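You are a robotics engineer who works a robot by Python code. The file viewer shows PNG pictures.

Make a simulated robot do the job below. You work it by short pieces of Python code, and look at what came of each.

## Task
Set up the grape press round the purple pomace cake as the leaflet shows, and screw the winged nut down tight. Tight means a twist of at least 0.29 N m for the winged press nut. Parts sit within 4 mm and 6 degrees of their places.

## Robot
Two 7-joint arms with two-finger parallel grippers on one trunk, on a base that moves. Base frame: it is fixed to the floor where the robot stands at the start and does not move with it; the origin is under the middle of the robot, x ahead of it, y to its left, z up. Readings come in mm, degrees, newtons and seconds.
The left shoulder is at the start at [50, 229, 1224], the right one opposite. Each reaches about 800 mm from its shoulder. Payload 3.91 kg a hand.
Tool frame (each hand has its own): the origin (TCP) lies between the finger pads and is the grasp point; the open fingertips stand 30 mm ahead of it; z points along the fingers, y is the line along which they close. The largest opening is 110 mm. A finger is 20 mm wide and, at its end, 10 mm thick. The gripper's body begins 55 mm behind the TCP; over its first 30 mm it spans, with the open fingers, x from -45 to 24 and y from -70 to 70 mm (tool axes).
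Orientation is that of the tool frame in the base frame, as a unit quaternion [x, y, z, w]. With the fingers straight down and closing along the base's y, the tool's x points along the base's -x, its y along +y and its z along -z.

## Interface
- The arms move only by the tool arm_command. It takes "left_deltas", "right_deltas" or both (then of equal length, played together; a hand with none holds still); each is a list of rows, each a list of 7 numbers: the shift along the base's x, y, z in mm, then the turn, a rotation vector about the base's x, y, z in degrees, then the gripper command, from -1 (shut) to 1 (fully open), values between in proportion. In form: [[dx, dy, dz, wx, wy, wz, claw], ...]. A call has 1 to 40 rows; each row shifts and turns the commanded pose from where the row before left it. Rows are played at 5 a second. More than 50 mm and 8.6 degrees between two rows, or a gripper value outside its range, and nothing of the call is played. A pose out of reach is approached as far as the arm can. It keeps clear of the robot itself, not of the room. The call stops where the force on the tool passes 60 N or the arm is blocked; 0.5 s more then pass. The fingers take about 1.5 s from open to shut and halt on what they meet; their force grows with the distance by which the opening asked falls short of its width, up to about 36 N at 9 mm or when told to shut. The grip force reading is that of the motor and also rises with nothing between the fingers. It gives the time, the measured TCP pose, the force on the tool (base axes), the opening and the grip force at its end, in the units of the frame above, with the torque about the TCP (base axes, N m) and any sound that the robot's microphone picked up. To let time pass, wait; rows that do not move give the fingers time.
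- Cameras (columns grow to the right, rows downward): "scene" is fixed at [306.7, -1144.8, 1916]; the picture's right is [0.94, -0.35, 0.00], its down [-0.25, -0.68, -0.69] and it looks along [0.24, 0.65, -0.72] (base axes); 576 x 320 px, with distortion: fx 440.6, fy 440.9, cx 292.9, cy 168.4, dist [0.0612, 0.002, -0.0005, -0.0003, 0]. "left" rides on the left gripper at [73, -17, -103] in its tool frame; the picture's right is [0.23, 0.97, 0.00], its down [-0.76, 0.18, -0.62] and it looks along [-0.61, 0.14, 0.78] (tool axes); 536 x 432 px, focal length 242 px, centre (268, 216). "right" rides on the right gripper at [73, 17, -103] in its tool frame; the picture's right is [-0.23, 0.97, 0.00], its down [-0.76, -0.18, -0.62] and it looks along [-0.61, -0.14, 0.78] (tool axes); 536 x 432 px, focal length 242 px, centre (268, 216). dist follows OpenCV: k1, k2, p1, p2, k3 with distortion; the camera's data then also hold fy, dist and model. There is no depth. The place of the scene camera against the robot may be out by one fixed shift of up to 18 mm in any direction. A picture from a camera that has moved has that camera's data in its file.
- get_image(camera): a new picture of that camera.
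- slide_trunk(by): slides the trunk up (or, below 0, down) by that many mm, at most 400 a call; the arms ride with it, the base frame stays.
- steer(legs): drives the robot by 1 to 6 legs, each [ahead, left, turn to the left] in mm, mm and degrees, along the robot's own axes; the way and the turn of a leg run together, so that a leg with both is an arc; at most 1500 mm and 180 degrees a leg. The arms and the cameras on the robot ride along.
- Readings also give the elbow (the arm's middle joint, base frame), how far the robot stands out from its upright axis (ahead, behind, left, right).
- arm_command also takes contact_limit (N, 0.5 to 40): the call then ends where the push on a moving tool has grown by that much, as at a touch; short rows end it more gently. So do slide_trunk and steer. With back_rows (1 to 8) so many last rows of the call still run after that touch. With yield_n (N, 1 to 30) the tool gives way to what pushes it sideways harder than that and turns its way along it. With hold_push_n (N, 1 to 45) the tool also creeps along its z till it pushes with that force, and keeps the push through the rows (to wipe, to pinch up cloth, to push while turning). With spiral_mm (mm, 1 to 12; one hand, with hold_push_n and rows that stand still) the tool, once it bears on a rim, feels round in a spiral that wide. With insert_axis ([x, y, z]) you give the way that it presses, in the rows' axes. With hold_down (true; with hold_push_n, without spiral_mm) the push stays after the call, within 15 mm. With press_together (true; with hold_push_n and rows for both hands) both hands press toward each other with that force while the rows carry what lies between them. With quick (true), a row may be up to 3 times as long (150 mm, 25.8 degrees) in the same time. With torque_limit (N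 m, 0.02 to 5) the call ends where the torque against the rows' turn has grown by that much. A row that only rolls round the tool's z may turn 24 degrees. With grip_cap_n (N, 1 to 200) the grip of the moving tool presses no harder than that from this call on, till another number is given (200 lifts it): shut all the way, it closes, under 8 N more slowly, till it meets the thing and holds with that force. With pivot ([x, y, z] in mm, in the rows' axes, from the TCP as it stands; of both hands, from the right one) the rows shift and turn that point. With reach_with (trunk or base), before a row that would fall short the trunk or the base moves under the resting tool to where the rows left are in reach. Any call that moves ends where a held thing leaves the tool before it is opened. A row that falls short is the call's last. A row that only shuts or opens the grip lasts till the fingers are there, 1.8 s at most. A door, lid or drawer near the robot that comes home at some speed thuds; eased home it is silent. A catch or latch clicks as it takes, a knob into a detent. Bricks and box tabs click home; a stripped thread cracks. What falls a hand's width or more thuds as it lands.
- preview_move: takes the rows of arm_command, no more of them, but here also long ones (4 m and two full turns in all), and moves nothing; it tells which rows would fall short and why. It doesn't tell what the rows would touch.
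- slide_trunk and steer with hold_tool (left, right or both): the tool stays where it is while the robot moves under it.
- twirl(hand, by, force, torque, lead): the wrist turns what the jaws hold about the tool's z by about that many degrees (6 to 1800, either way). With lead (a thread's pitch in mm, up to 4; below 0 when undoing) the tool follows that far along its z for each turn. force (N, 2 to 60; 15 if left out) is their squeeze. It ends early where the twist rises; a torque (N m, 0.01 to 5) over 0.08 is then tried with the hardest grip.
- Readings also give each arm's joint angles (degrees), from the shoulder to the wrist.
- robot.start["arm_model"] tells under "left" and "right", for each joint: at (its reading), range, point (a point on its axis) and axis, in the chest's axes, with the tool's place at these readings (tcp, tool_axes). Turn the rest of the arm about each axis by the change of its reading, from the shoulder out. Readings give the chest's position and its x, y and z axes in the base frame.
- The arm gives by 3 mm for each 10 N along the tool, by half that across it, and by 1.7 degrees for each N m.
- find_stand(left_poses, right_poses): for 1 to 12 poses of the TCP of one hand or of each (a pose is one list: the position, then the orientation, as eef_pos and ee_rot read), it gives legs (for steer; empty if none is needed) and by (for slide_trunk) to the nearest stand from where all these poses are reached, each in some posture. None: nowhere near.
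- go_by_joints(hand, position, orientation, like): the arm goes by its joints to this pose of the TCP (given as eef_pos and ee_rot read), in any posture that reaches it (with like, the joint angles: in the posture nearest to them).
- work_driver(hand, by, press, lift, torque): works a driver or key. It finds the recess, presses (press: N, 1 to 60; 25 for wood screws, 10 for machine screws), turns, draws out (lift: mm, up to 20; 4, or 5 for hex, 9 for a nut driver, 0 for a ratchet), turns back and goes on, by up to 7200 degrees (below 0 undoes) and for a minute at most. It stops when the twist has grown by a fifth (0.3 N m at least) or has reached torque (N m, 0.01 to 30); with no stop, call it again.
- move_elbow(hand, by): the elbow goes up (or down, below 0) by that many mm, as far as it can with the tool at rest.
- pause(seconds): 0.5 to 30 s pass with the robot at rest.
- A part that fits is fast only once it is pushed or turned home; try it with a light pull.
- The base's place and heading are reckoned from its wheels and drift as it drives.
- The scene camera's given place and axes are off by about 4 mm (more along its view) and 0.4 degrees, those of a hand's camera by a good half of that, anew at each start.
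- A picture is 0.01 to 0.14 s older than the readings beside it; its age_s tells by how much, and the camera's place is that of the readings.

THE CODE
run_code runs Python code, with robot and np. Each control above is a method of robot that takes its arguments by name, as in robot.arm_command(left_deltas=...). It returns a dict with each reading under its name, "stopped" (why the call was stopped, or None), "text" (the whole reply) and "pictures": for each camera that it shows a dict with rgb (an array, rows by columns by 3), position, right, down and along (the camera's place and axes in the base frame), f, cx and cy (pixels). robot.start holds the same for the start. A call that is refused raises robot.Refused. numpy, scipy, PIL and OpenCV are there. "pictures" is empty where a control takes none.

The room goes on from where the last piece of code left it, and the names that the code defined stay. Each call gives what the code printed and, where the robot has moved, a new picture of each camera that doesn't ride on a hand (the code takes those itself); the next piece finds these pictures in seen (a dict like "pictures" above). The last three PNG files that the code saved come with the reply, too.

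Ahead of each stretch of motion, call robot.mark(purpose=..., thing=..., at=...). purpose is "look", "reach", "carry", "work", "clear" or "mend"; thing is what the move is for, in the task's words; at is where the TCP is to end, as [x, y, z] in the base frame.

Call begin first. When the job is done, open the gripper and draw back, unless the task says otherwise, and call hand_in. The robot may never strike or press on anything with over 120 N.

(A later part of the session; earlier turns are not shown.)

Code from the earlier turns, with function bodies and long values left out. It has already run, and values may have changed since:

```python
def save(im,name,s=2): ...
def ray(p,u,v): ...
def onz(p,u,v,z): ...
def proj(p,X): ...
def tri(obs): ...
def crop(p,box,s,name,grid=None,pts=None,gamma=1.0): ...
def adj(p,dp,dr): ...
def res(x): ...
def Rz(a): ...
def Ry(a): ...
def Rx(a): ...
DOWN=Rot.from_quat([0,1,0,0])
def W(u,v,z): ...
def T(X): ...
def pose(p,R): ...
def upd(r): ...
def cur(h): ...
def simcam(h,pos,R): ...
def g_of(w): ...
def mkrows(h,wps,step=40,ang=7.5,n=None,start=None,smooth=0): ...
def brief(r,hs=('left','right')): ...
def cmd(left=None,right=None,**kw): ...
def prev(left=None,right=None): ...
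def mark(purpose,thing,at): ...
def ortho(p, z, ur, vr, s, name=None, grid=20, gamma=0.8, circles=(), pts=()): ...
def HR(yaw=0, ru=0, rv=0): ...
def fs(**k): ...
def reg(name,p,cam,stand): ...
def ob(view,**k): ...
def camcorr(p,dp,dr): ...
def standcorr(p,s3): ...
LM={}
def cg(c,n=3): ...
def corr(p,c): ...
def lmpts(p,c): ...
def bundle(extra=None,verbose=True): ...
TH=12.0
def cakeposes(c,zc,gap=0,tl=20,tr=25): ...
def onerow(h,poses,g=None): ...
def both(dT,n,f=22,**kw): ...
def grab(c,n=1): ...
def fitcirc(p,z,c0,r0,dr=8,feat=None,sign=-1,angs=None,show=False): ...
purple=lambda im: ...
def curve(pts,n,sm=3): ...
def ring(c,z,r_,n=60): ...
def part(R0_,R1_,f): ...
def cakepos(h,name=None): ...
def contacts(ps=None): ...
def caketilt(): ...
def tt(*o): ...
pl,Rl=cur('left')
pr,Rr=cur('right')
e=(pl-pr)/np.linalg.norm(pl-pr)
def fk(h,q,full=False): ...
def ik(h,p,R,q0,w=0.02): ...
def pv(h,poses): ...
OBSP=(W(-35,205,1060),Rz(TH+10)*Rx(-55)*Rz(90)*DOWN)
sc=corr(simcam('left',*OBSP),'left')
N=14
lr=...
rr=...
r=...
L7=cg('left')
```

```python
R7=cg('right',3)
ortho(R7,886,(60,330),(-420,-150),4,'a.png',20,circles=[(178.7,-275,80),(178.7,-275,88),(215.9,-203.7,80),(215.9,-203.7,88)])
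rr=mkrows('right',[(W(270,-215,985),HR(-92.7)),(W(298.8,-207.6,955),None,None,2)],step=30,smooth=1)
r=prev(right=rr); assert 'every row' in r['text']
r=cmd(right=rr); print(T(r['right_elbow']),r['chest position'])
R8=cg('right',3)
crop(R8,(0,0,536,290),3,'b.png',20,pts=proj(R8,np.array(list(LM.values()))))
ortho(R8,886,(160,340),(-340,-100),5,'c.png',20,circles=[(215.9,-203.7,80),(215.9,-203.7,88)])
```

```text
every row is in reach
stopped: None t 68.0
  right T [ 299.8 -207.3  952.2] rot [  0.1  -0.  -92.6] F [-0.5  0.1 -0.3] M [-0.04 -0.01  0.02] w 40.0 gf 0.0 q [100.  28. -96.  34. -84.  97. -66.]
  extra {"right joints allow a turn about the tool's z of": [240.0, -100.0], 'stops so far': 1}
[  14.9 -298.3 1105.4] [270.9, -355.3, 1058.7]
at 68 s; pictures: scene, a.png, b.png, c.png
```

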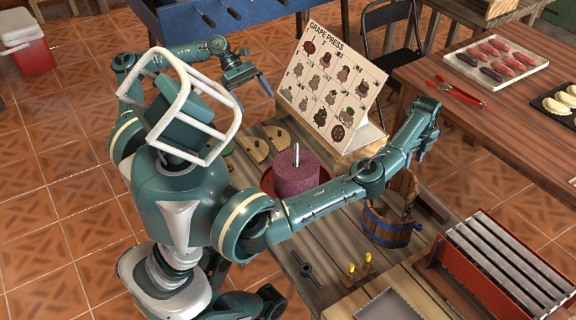

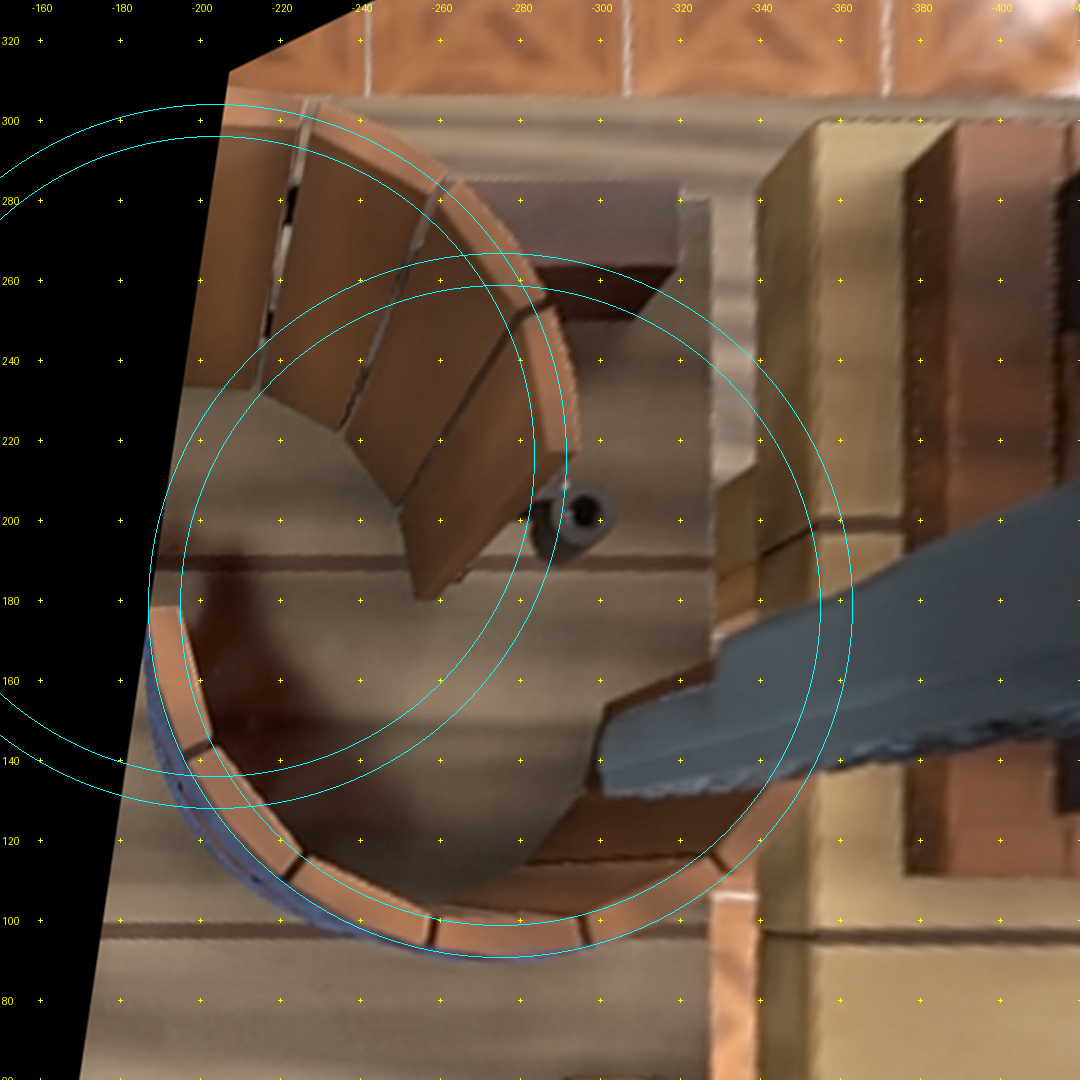

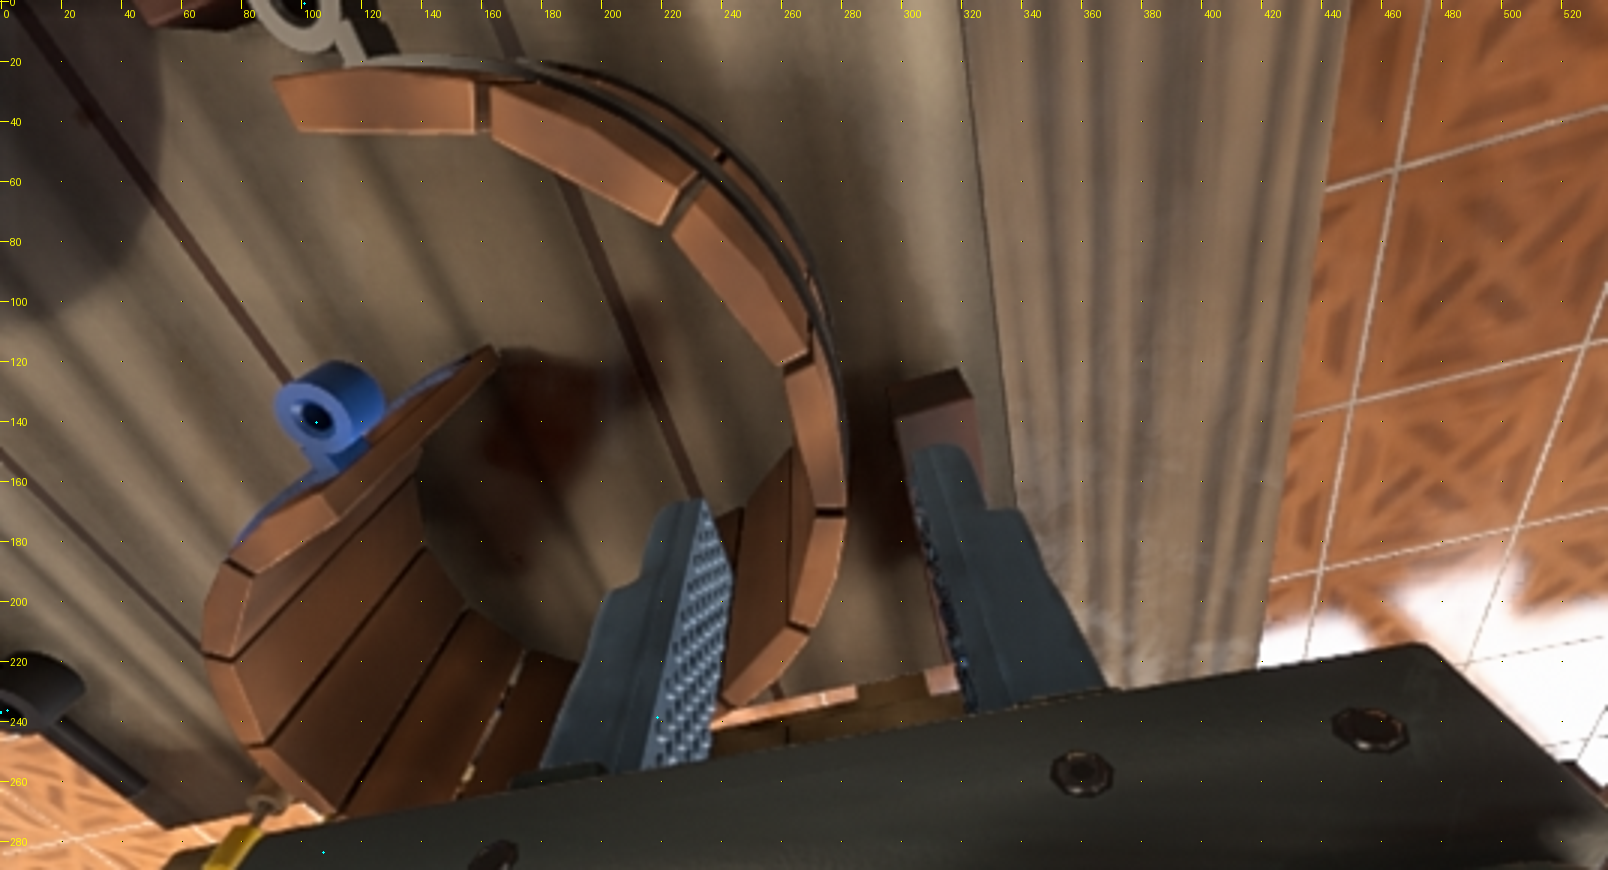

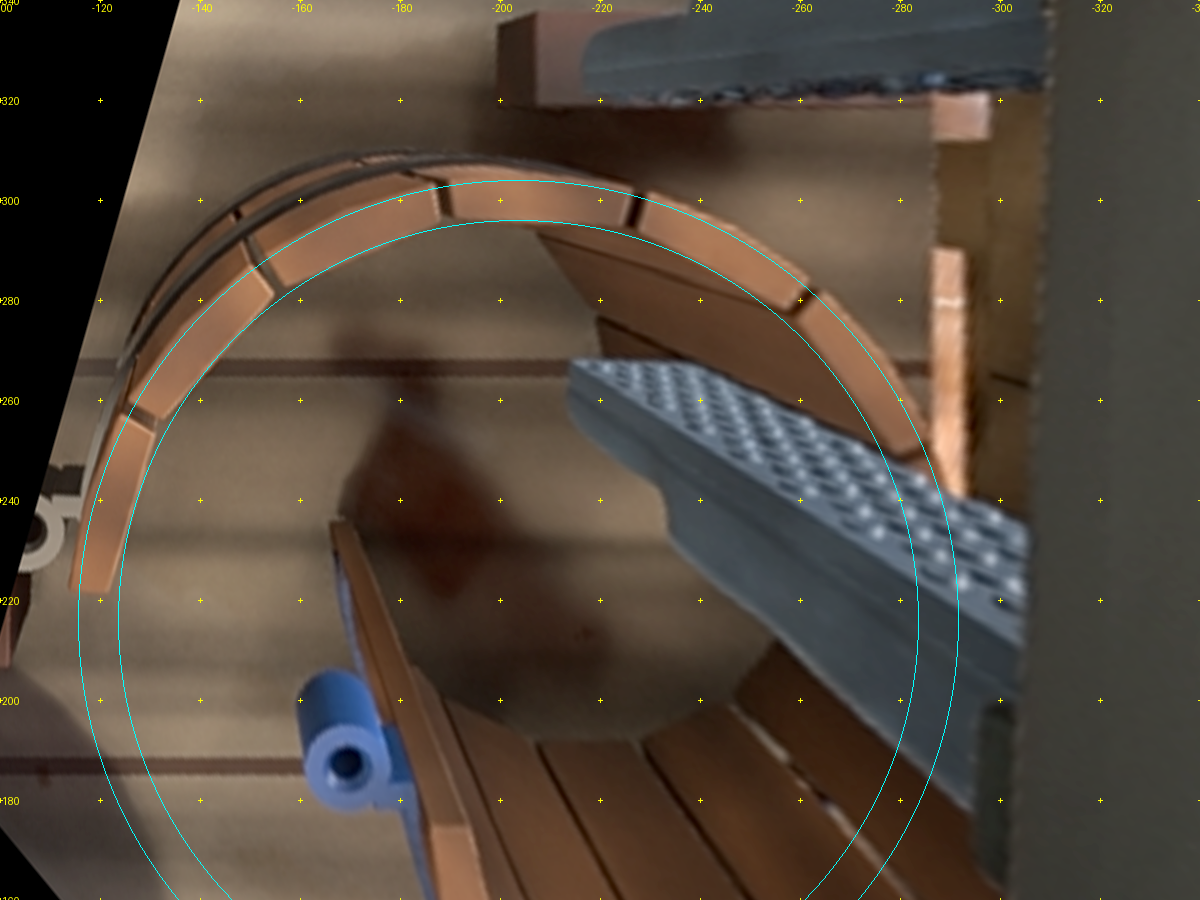

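```python
def go(h,wps,step=30,ang=7,smooth=0,check=True,tail=(),**kw):
    rows=mkrows(h,wps,step=step,ang=ang,smooth=smooth)
    rows+= [[0,0,0,0,0,0,float(t)] for t in tail]
    if check:
        t=robot.preview_move(**{h+'_deltas':rows})['text']; assert 'every row' in t,t
    r=cmd(**{h:rows},**kw); print('  elbow',T(r[h+'_elbow']).round(),'chest z',r['chest position'][2]); return r
_b=brief
def brief(r,hs=('left','right')):
    _b({k:v for k,v in r.items() if 'joints allow' not in k and k!='stops so far'},hs)
r=go('right',[(W(300,-208,898),HR(-92.5))],step=15,tail=[-1,-1])
R9=cg('right',3)
ortho(R9,886,(180,340),(-340,-100),5,'a.png',20,circles=[(216.3,-204.3,81),(216.3,-204.3,89)])
```

```text
stopped: None t 70.3
  right T [ 300.4 -208.5  900.7] rot [  0.1  -0.  -92.6] F [0.4 0.  0. ] M [ 0.04 -0.06  0.02] w 9.3 gf 35.9 q [ 95.  31. -96.  38. -85.  91. -64.]
  extra {'left_mean force': [0.24, 0.06, 0.12], 'right_mean force': [0.61, -0.24, -0.06]}
  elbow [  16. -309. 1079.] chest z 1058.7
at 70 s; pictures: scene, a.png
```

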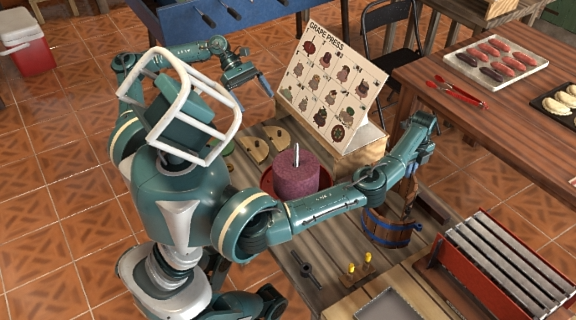

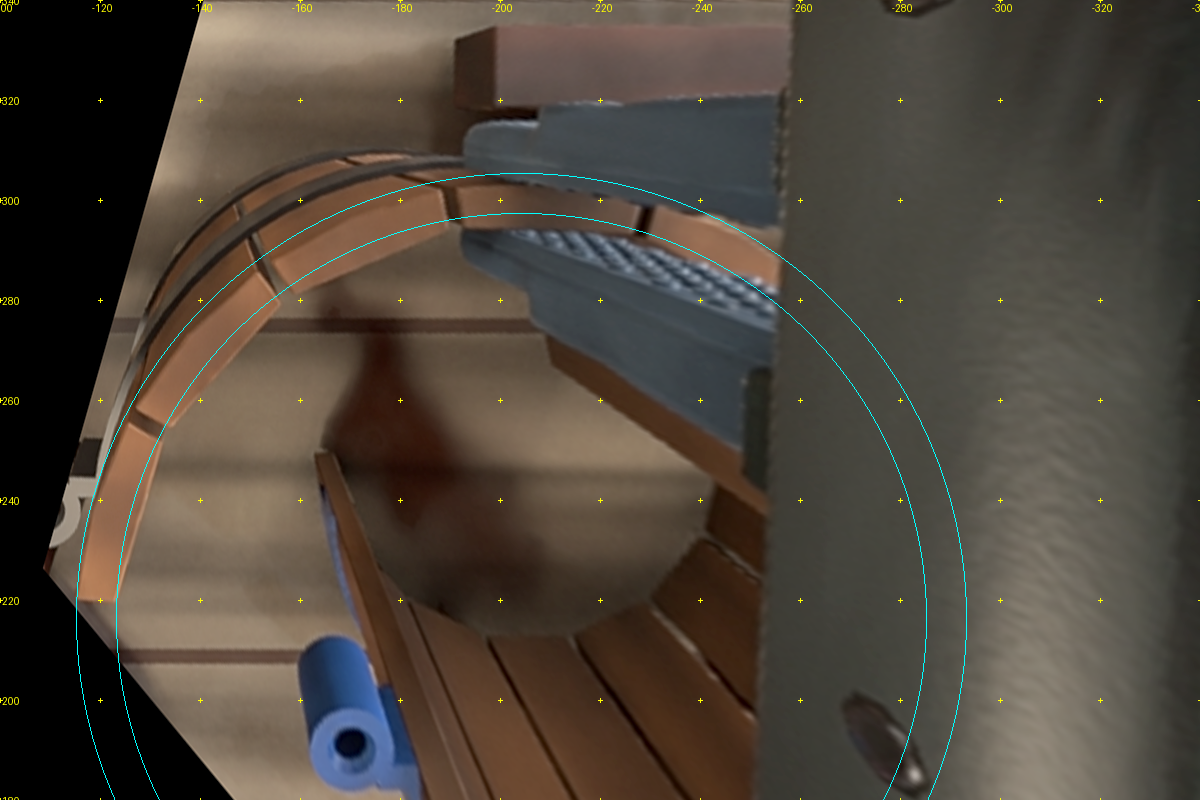

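```python
rr_=robot.get_image(camera='right'); print([k for k in rr_]); 
def refresh():
    r=robot.get_image(camera='scene')
    if 'right_eef_pos' in r: upd(r)
refresh(); print(T(cur('right')[0]))
RG=83.8
mark('carry','black basket half',W(RG,0,942))
r=go('right',[(W(290,-208,950),None,None,3),(W(255,-207,1062),None),(W(RG+55,-125,1066),HR(-91)),(W(RG+35,-15,1066),HR(-90)),(W(RG+4,0,1060),None,None,3)],step=24,smooth=1)
R10=cg('right',3);L10=cg('left',3)
crop(L10,(130,0,360,220),6,'a.png',10)
crop(R10,(0,0,400,290),4,'b.png',20)
crop(R9,(0,0,400,290),4,'c.png',20)
```

```text
['stopped', 'text', 'taken', 'pictures']
[ 300.4 -208.5  900.7]
stopped: None t 75.1
  right T [  87.     0.  1058.2] rot [ -0.1   0.3 -89.8] F [ 0.   0.2 -3.9] M [-0.02 -0.14 -0.02] w 9.3 gf 35.9 q [116.  24. -93.  81. -67. 100. -15.]
  elbow [  -8. -281. 1185.] chest z 1059.4
at 75 s; pictures: scene, a.png, b.png, c.png
```

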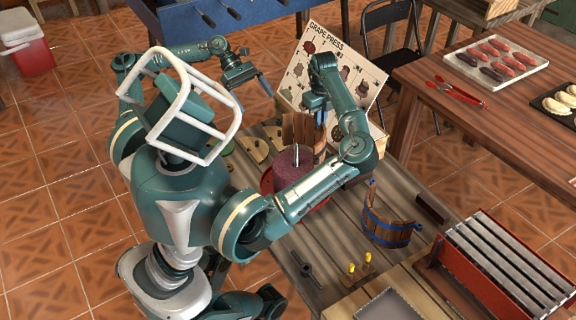

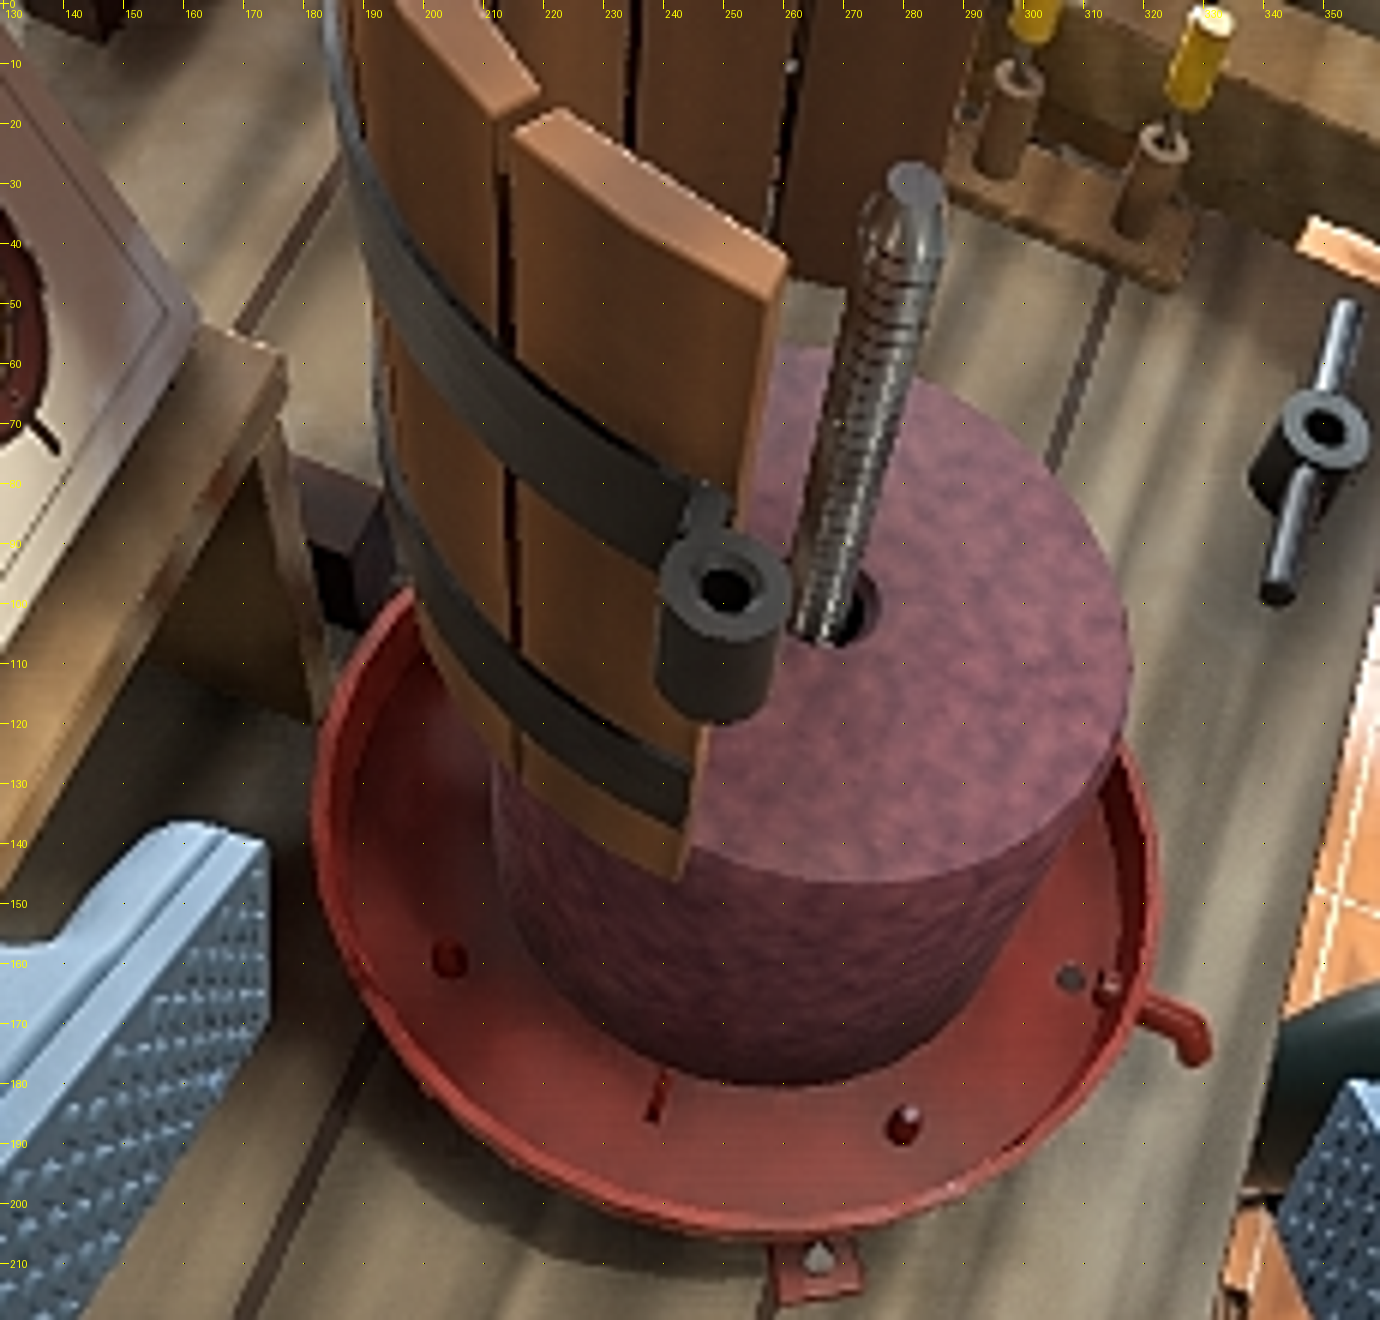

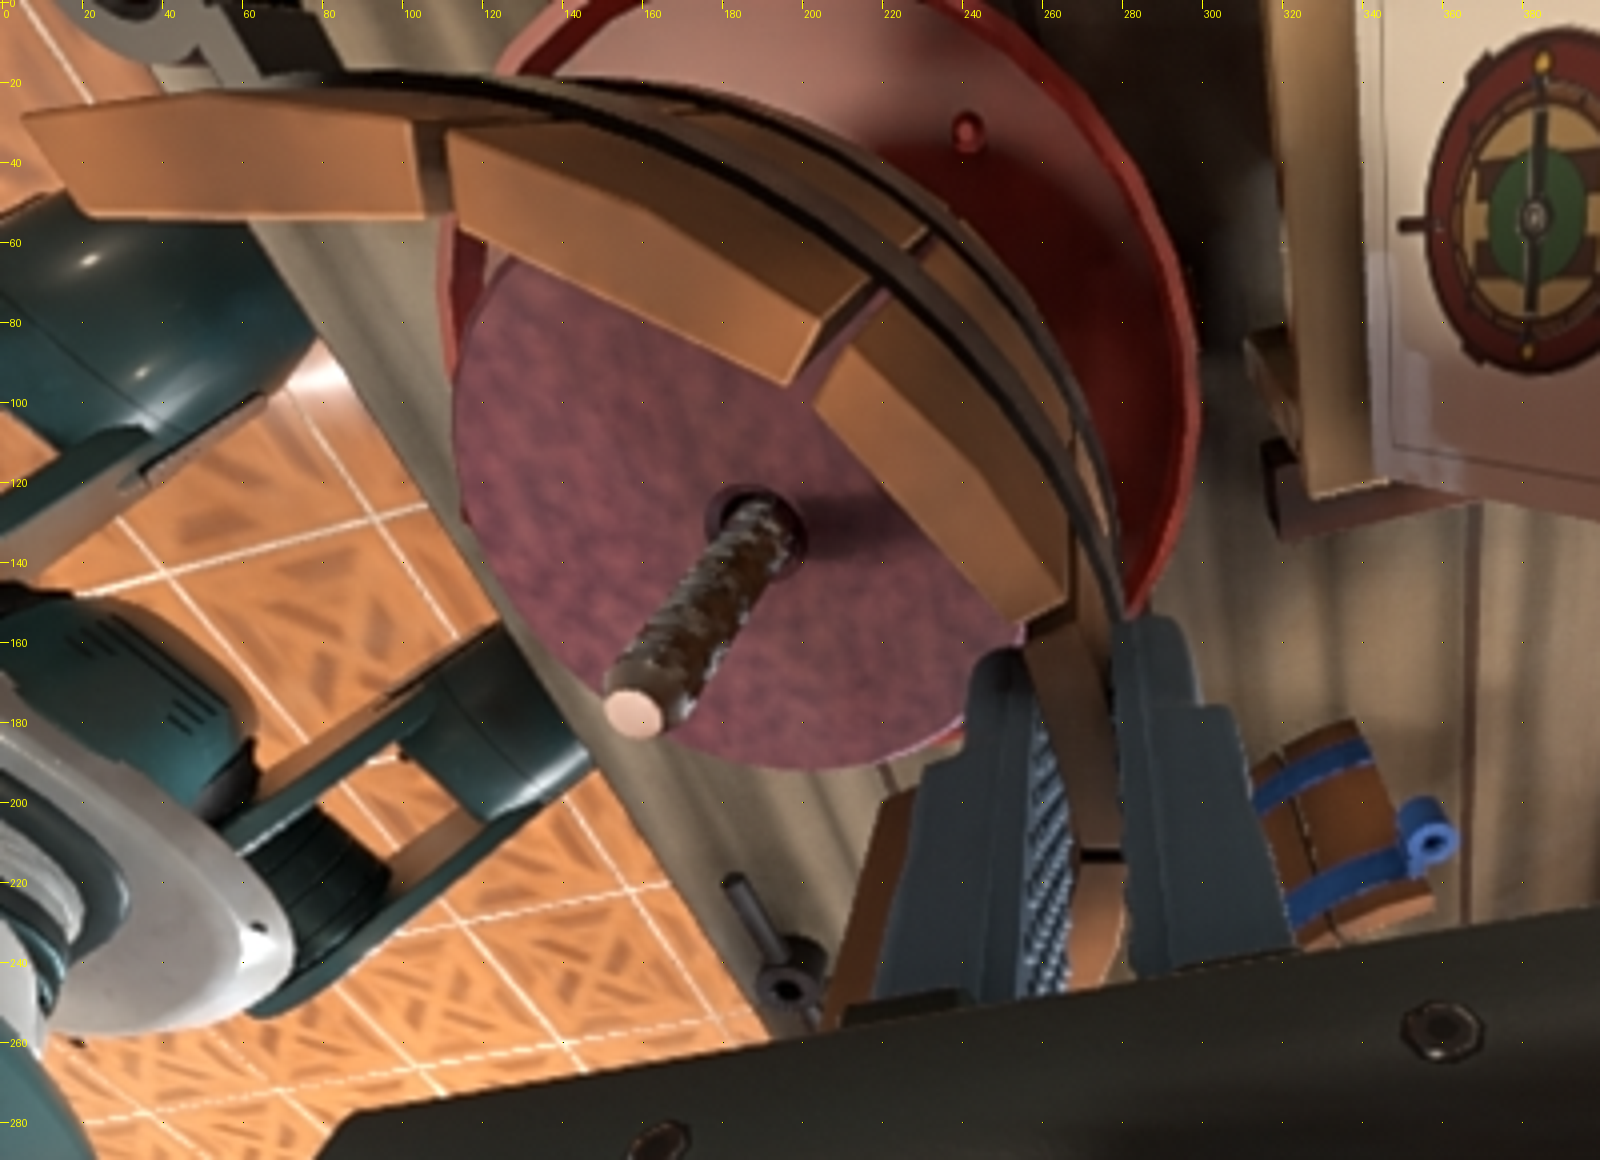

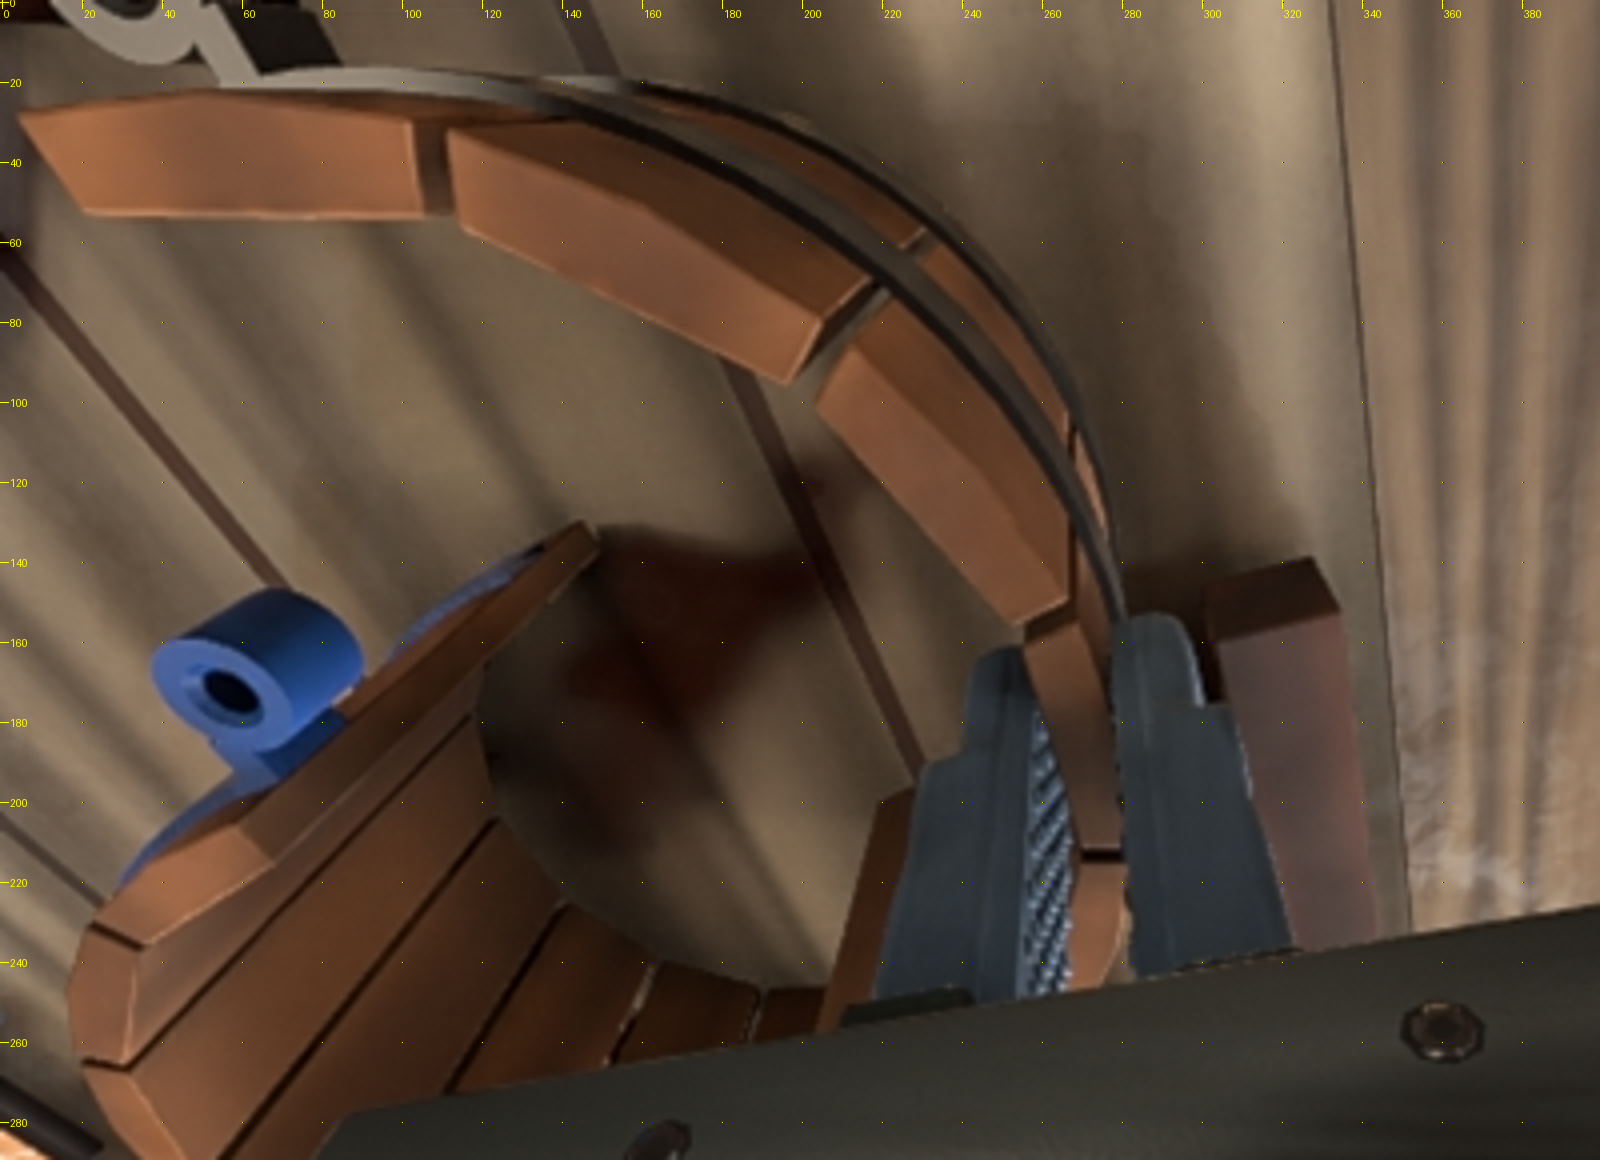

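```python
print('tip',tt((L10,281.7,30.2),(R10,157.8,177.8)))
print('outer end top',tt((L10,256.8,50),(R10,5,28.5)),'inner',tt((L10,261,42.5),(R10,22,53)))
print('gap1 outer',tt((L10,213.5,20.5),(R10,106.5,30.7)))
print('peg',tt((L10,204.3,159),(R10,241.3,32.5)))
print('eye',T(onz(L10,250.3,97.5,857+157.5)),'bottom outer end',T(onz(L10,242.7,146,758+157.5)))
print('right-cam only', [T(onz(R10,*uv,887+157.5)).tolist() for uv in [(22,53),(109.5,55),(199.5,98.5),(254.5,158),(269,213.5)]])
for p in (L10,R10):
    x,ni,nn,pts=fitcirc(p,903,(-1,-1),76,6,purple); print(x,ni,nn)
reg('L10',L10['raw'],'left',1);reg('R10',R10['raw'],'right',1)
ob('L10',tip=(281.7,30.2),cBL=(204.3,159),cFL=(280.2,186.7),drain=(307.8,162.2),nut=(350.3,70.8),e1=(256.8,50),e2=(261,42.5))
ob('R10',tip=(157.8,177.8),cBL=(241.3,32.5),nut=(196.2,246.8),blueL=(357.5,209.8),e1=(5,28.5),e2=(22,53))
reg('R9',R9['raw'],'right',1); ob('R9',blueL=(55.3,173.3))
reg('R8',R8['raw'],'right',1); ob('R8',blueL=(104.2,139.2))
bundle()
```

```text
tip (array([   1.6,    1.3, 1004.2]), [0.5, 0.5])
outer end top (array([   5.9,   89.3, 1047. ]), [0.5, 0.5]) inner (array([   5.5,   81.6, 1047.1]), [0.7, 0.7])
gap1 outer (array([  41.9,   80. , 1047.6]), [0.7, 0.7])
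peg (array([ 68.7,  67.8, 809. ]), [0.5, 0.5])
eye [   2.8  100.8 1014.5] bottom outer end [  5.9  85.3 915.5]
right-cam only [[4.1, 82.2, 1044.5], [37.2, 73.8, 1044.5], [65.5, 50.9, 1044.5], [81.5, 18.5, 1044.5], [80.6, -18.1, 1044.5]]
[-0.35 -5.4  75.05] 32 120
[-4.000e-02  7.000e-02  7.706e+01] 43 120
cost 47.6 {'scene': [-1.43, 5.28, -6.95, -0.15, -0.26, 0.23], 'left': [1.8, 0.82, 0.34, -0.16, -0.0, 0.05], 'right': [-2.04, 2.64, 4.26, -0.06, 0.06, 0.25]} stands [ 4.29 -0.54 -0.56]
corner [-183.1  396.5  759.1] sd [1.2 2.  3. ] {'S0': 0.4, 'L0': 0.3, 'R0': 0.4}
green [-113.4  343.4  772. ] sd [1.  1.4 2.2] {'S0': 0.2, 'L0': 0.1, 'R0': 0.3, 'L2': 0.5}
washer [-139.5  231.2  770.7] sd [0.9 1.1 1.9] {'S0': 0.4, 'L0': 0.3, 'R0': 0.5, 'L2': 0.2}
drain [-1.033e+02 -5.000e-01  8.003e+02] sd [0.5 0.6 0.9] {'S0': 0.0, 'L0': 0.2, 'R0': 0.0, 'L2': 0.2, 'R2': 0.1, 'L3': 0.3, 'R3': 0.2, 'L10': 0.3}
nut [-142.3 -271.3  787.4] sd [0.6 0.6 1. ] {'S0': 0.2, 'L0': 0.3, 'R0': 0.2, 'R5': 0.2, 'L10': 0.1, 'R10': 0.3}
cake [  -5.6 -232.8  865.8] sd [0.5 0.4 1.1] {'S0': 0.2, 'L0': 0.4, 'R2': 0.5, 'R3': 0.3}
bolt [ -59.3 -103.8  770.1] sd [0.5 0.6 1.4] {'S0': 0.3, 'R0': 0.5, 'R2': 0.2, 'R3': 0.3, 'L5': 0.1}
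pin2 [  11.3 -359.9  840.8] sd [0.5 0.5 1.2] {'S0': 0.4, 'L0': 0.5, 'R2': 0.2, 'R3': 0.1, 'R5': 0.2}
tip [ 1.0000e-01 -3.0000e-01  1.0024e+03] sd [0.4 0.4 0.6] {'L2': 0.6, 'R2': 1.1, 'L3': 0.4, 'L10': 0.2, 'R10': 0.1}
blueL [ 179.4 -171.8  876.4] sd [0.4 0.4 0.7] {'S0': 0.1, 'L2': 0.1, 'R2': 0.2, 'R10': 0.2, 'R9': 0.1, 'R8': 0.1}
blueR [ 178.6 -378.1  877.8] sd [1.5 0.6 1.8] {'S0': 0.1, 'R2': 0.1, 'R3': 0.0}
blackL [ 220.9 -100.6  856. ] sd [1.3 0.7 1.9] {'S0': 0.2, 'L2': 0.2, 'R2': 0.3}
blackR [ 211.3 -306.5  857.5] sd [2.  1.  2.8] {'S0': 0.1, 'R2': 0.1}
pin1 [ -50.4 -360.6  841.5] sd [0.5 0.5 1.2] {'S0': 0.1, 'R2': 0.7, 'R3': 0.3, 'R5': 0.1}
cFR [-67.5 -68.1 805. ] sd [0.4 0.5 1. ] {'L0': 0.1, 'L2': 0.1, 'R2': 0.2, 'L3': 0.1, 'R3': 0.0, 'L5': 0.1}
cFL [-67.6  67.5 805.7] sd [0.5 0.6 0.9] {'L0': 0.1, 'L2': 0.2, 'R2': 0.1, 'L3': 0.4, 'R3': 0.1, 'L10': 0.3}
cBL [ 67.9  67.  805.8] sd [0.5 0.5 0.9] {'L0': 0.3, 'L2': 0.6, 'R2': 0.2, 'R3': 0.1, 'L10': 0.3, 'R10': 0.3}
cBR [ 67.7 -68.4 804.6] sd [0.8 0.6 2.1] {'L2': 0.4, 'R2': 0.1, 'L3': 0.3}
cake2 [ -46.  -214.7  866. ] sd [0.5 0.4 1.1] {'L5': 0.0, 'R5': 0.0}
e1 [   4.6   89.3 1046.3] sd [0.4 0.5 0.6] {'L10': 0.1, 'R10': 0.1}
e2 [   4.3   81.5 1046.3] sd [0.5 0.5 0.6] {'L10': 0.4, 'R10': 0.2}
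at 75 s; pictures: none, as the robot has not moved
```

```python
C=np.r_[LM['tip'][:2],0]
r=go('right',[(W(87.5,0,1030),HR(-90.4),None,3),(W(86.5,0,985),None),(W(85.3,0,962),None,None,3)],step=14)
assert np.linalg.norm(np.array(r['right_contact_force'])-[0,0,-3.9])<3
r=go('right',[(W(84.8,0,938),HR(-90.4))],step=3,contact_limit=4)
R11=cg('right',3);L11=cg('left',3)
crop(L11,(160,20,340,220),6,'a.png',10,pts=proj(L11,np.array([W(0,103,898),W(0,-103,898),W(2.5,89.3,800.3)])))
crop(R11,(0,0,400,290),4,'b.png',20)
```

```text
stopped: None t 77.6
  right T [ 8.520e+01 -4.000e-01  9.626e+02] rot [  0.1  -0.1 -90.6] F [-0.3 -0.3 -3.6] M [-0.02 -0.12  0.01] w 9.3 gf 36.1 q [109.  26. -99.  90. -73.  90. -11.]
  elbow [   6. -290. 1150.] chest z 1057.5
stopped: stopped in row 9 (right hand): the force on the tool changed by as much as was asked; the commanded pose now lies on the row's line, as far along as the tool got t 80.2
  right T [ 8.490e+01 -4.000e-01  9.408e+02] rot [ -0.1   0.1 -90.2] F [-1.1 -0.1 -2. ] M [ 0.04 -0.15  0.04] w 9.3 gf 36.1 q [ 107.   26. -100.   91.  -75.   88.  -10.]
  extra {'stopped in row 9 (right hand)': "the force on the tool changed by as much as was asked; the commanded pose now lies on the row's line, as far along as the tool got"}
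  elbow [  10. -290. 1138.] chest z 1057.4
at 80 s; pictures: scene, a.png, b.png
```

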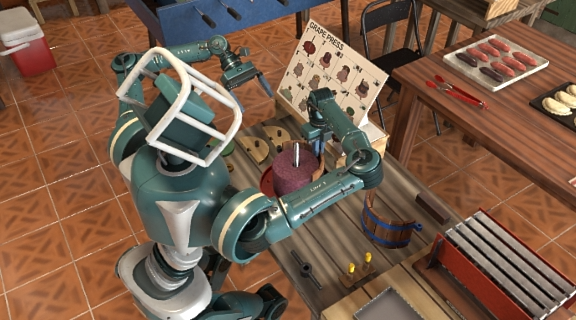

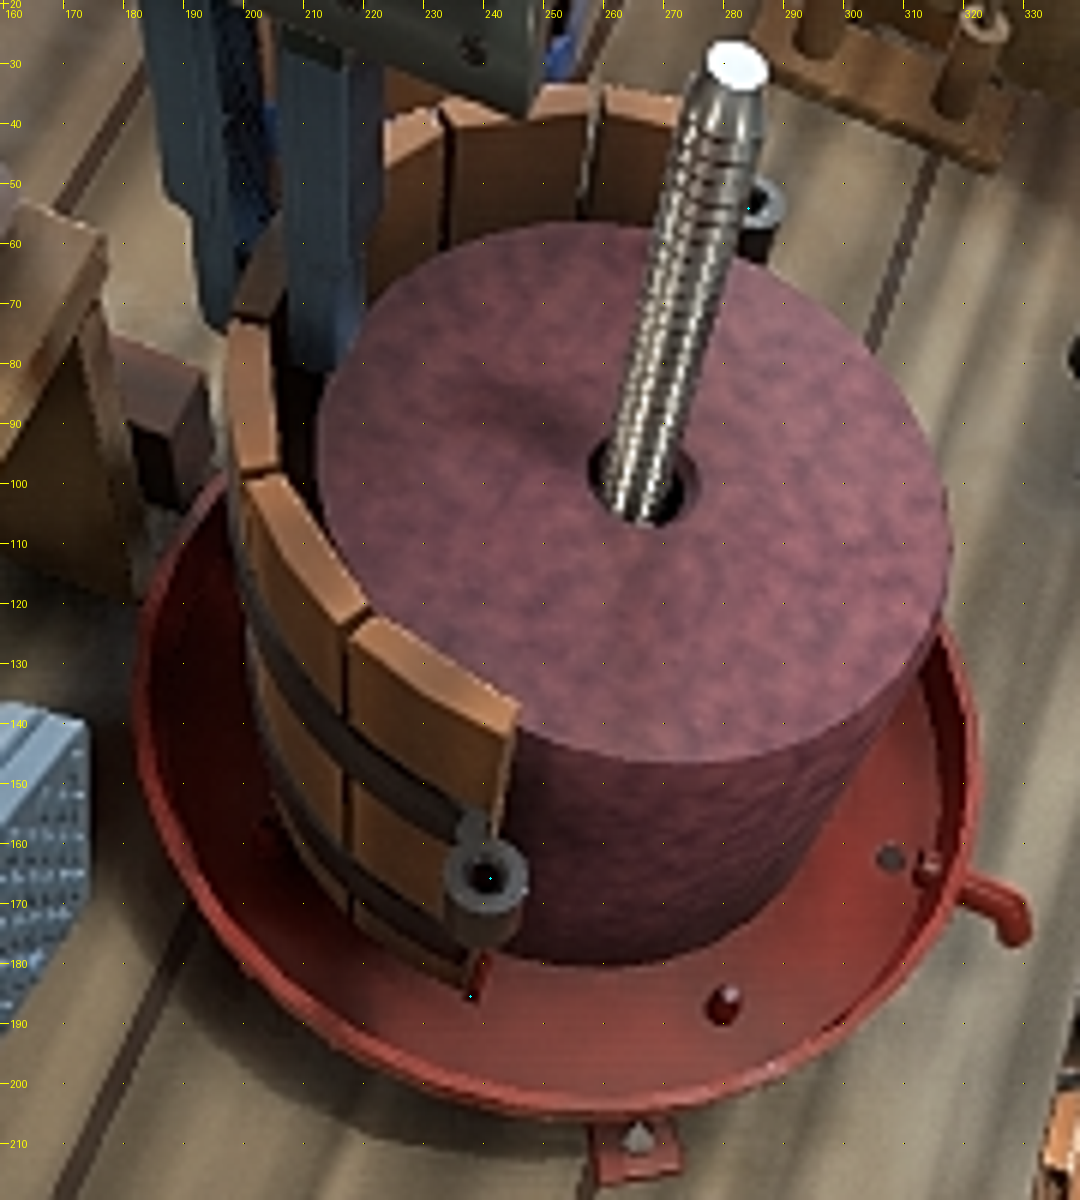

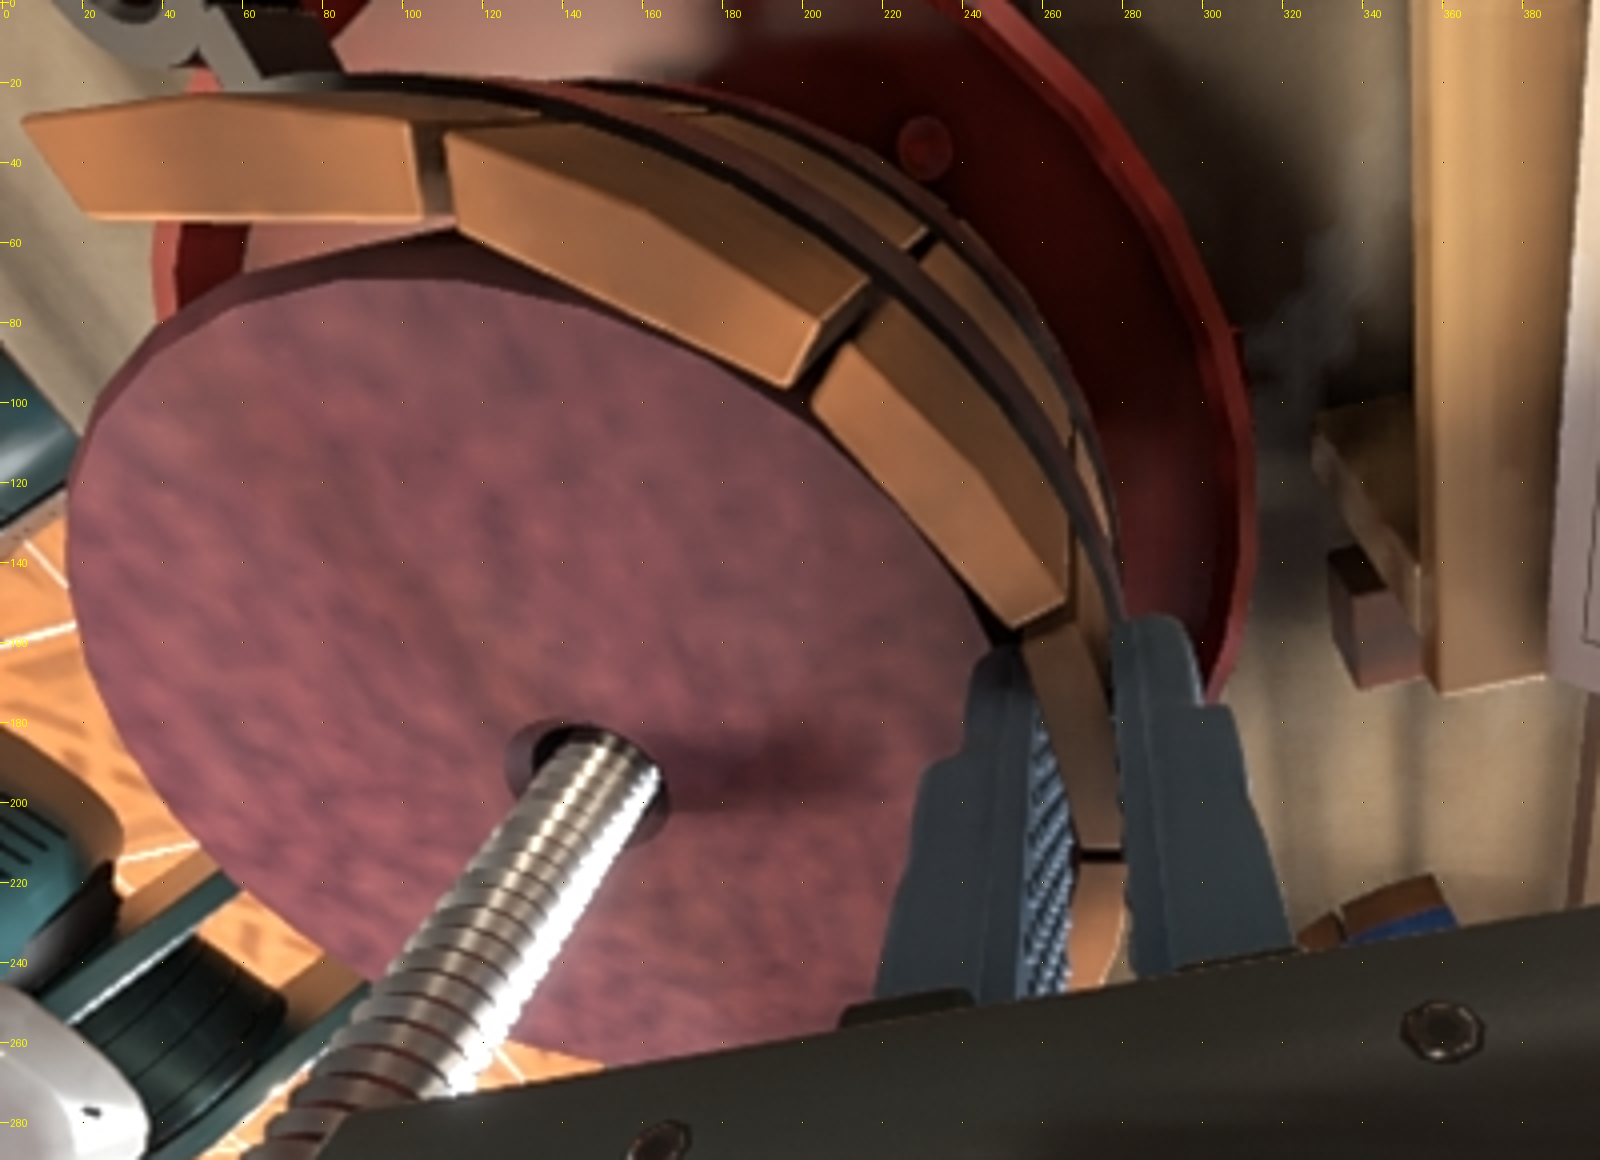

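```python
np.set_printoptions(suppress=True)
mark('clear','black basket half',W(85,0,980))
r=cmd(right=[[0,0,0,0,0,0,g_of(34)]])
mark('reach','blue basket half',W(95.2,-275.5,899))
r=go('right',[(W(86,-2,985),None,None,2),(W(95,-240,985),None),(W(95.2,-275.5,950),HR(-90.2),None,2.5)],step=32,smooth=1)
R12=cg('right',3);L12=cg('left',3)
crop(L12,(160,20,340,220),6,'a.png',10,pts=proj(L12,np.array([W(0,103,898),W(0,-103,898),W(2.5,89.3,800.3)])))
ortho(R12,887.5,(70,210),(-400,-150),5,'b.png',20,circles=[(179,-275,81),(179,-275,89)])
```

```text
stopped: None t 81.0
  right T [ 83.2  -0.9 941.7] rot [ -0.1   0.1 -90.2] F [-0.2  0.2  0.3] M [ 0.02  0.02 -0.01] w 34.4 gf 0.1 q [ 107.   27. -100.   92.  -75.   88.  -10.]
  extra {'left_mean force': [-0.18, 0.17, -0.11], 'right_mean force': [-0.01, -0.12, -0.53]}
stopped: None t 83.9
  right T [  95.9 -274.4  948.3] rot [  0.1  -0.4 -90.2] F [-0.4 -0.6 -0.3] M [0.01 0.01 0.  ] w 34.4 gf 0.1 q [110.  72. -99. 108. -81.  98. -38.]
  elbow [-103. -498. 1095.] chest z 1057.7
at 84 s; pictures: scene, a.png, b.png
```

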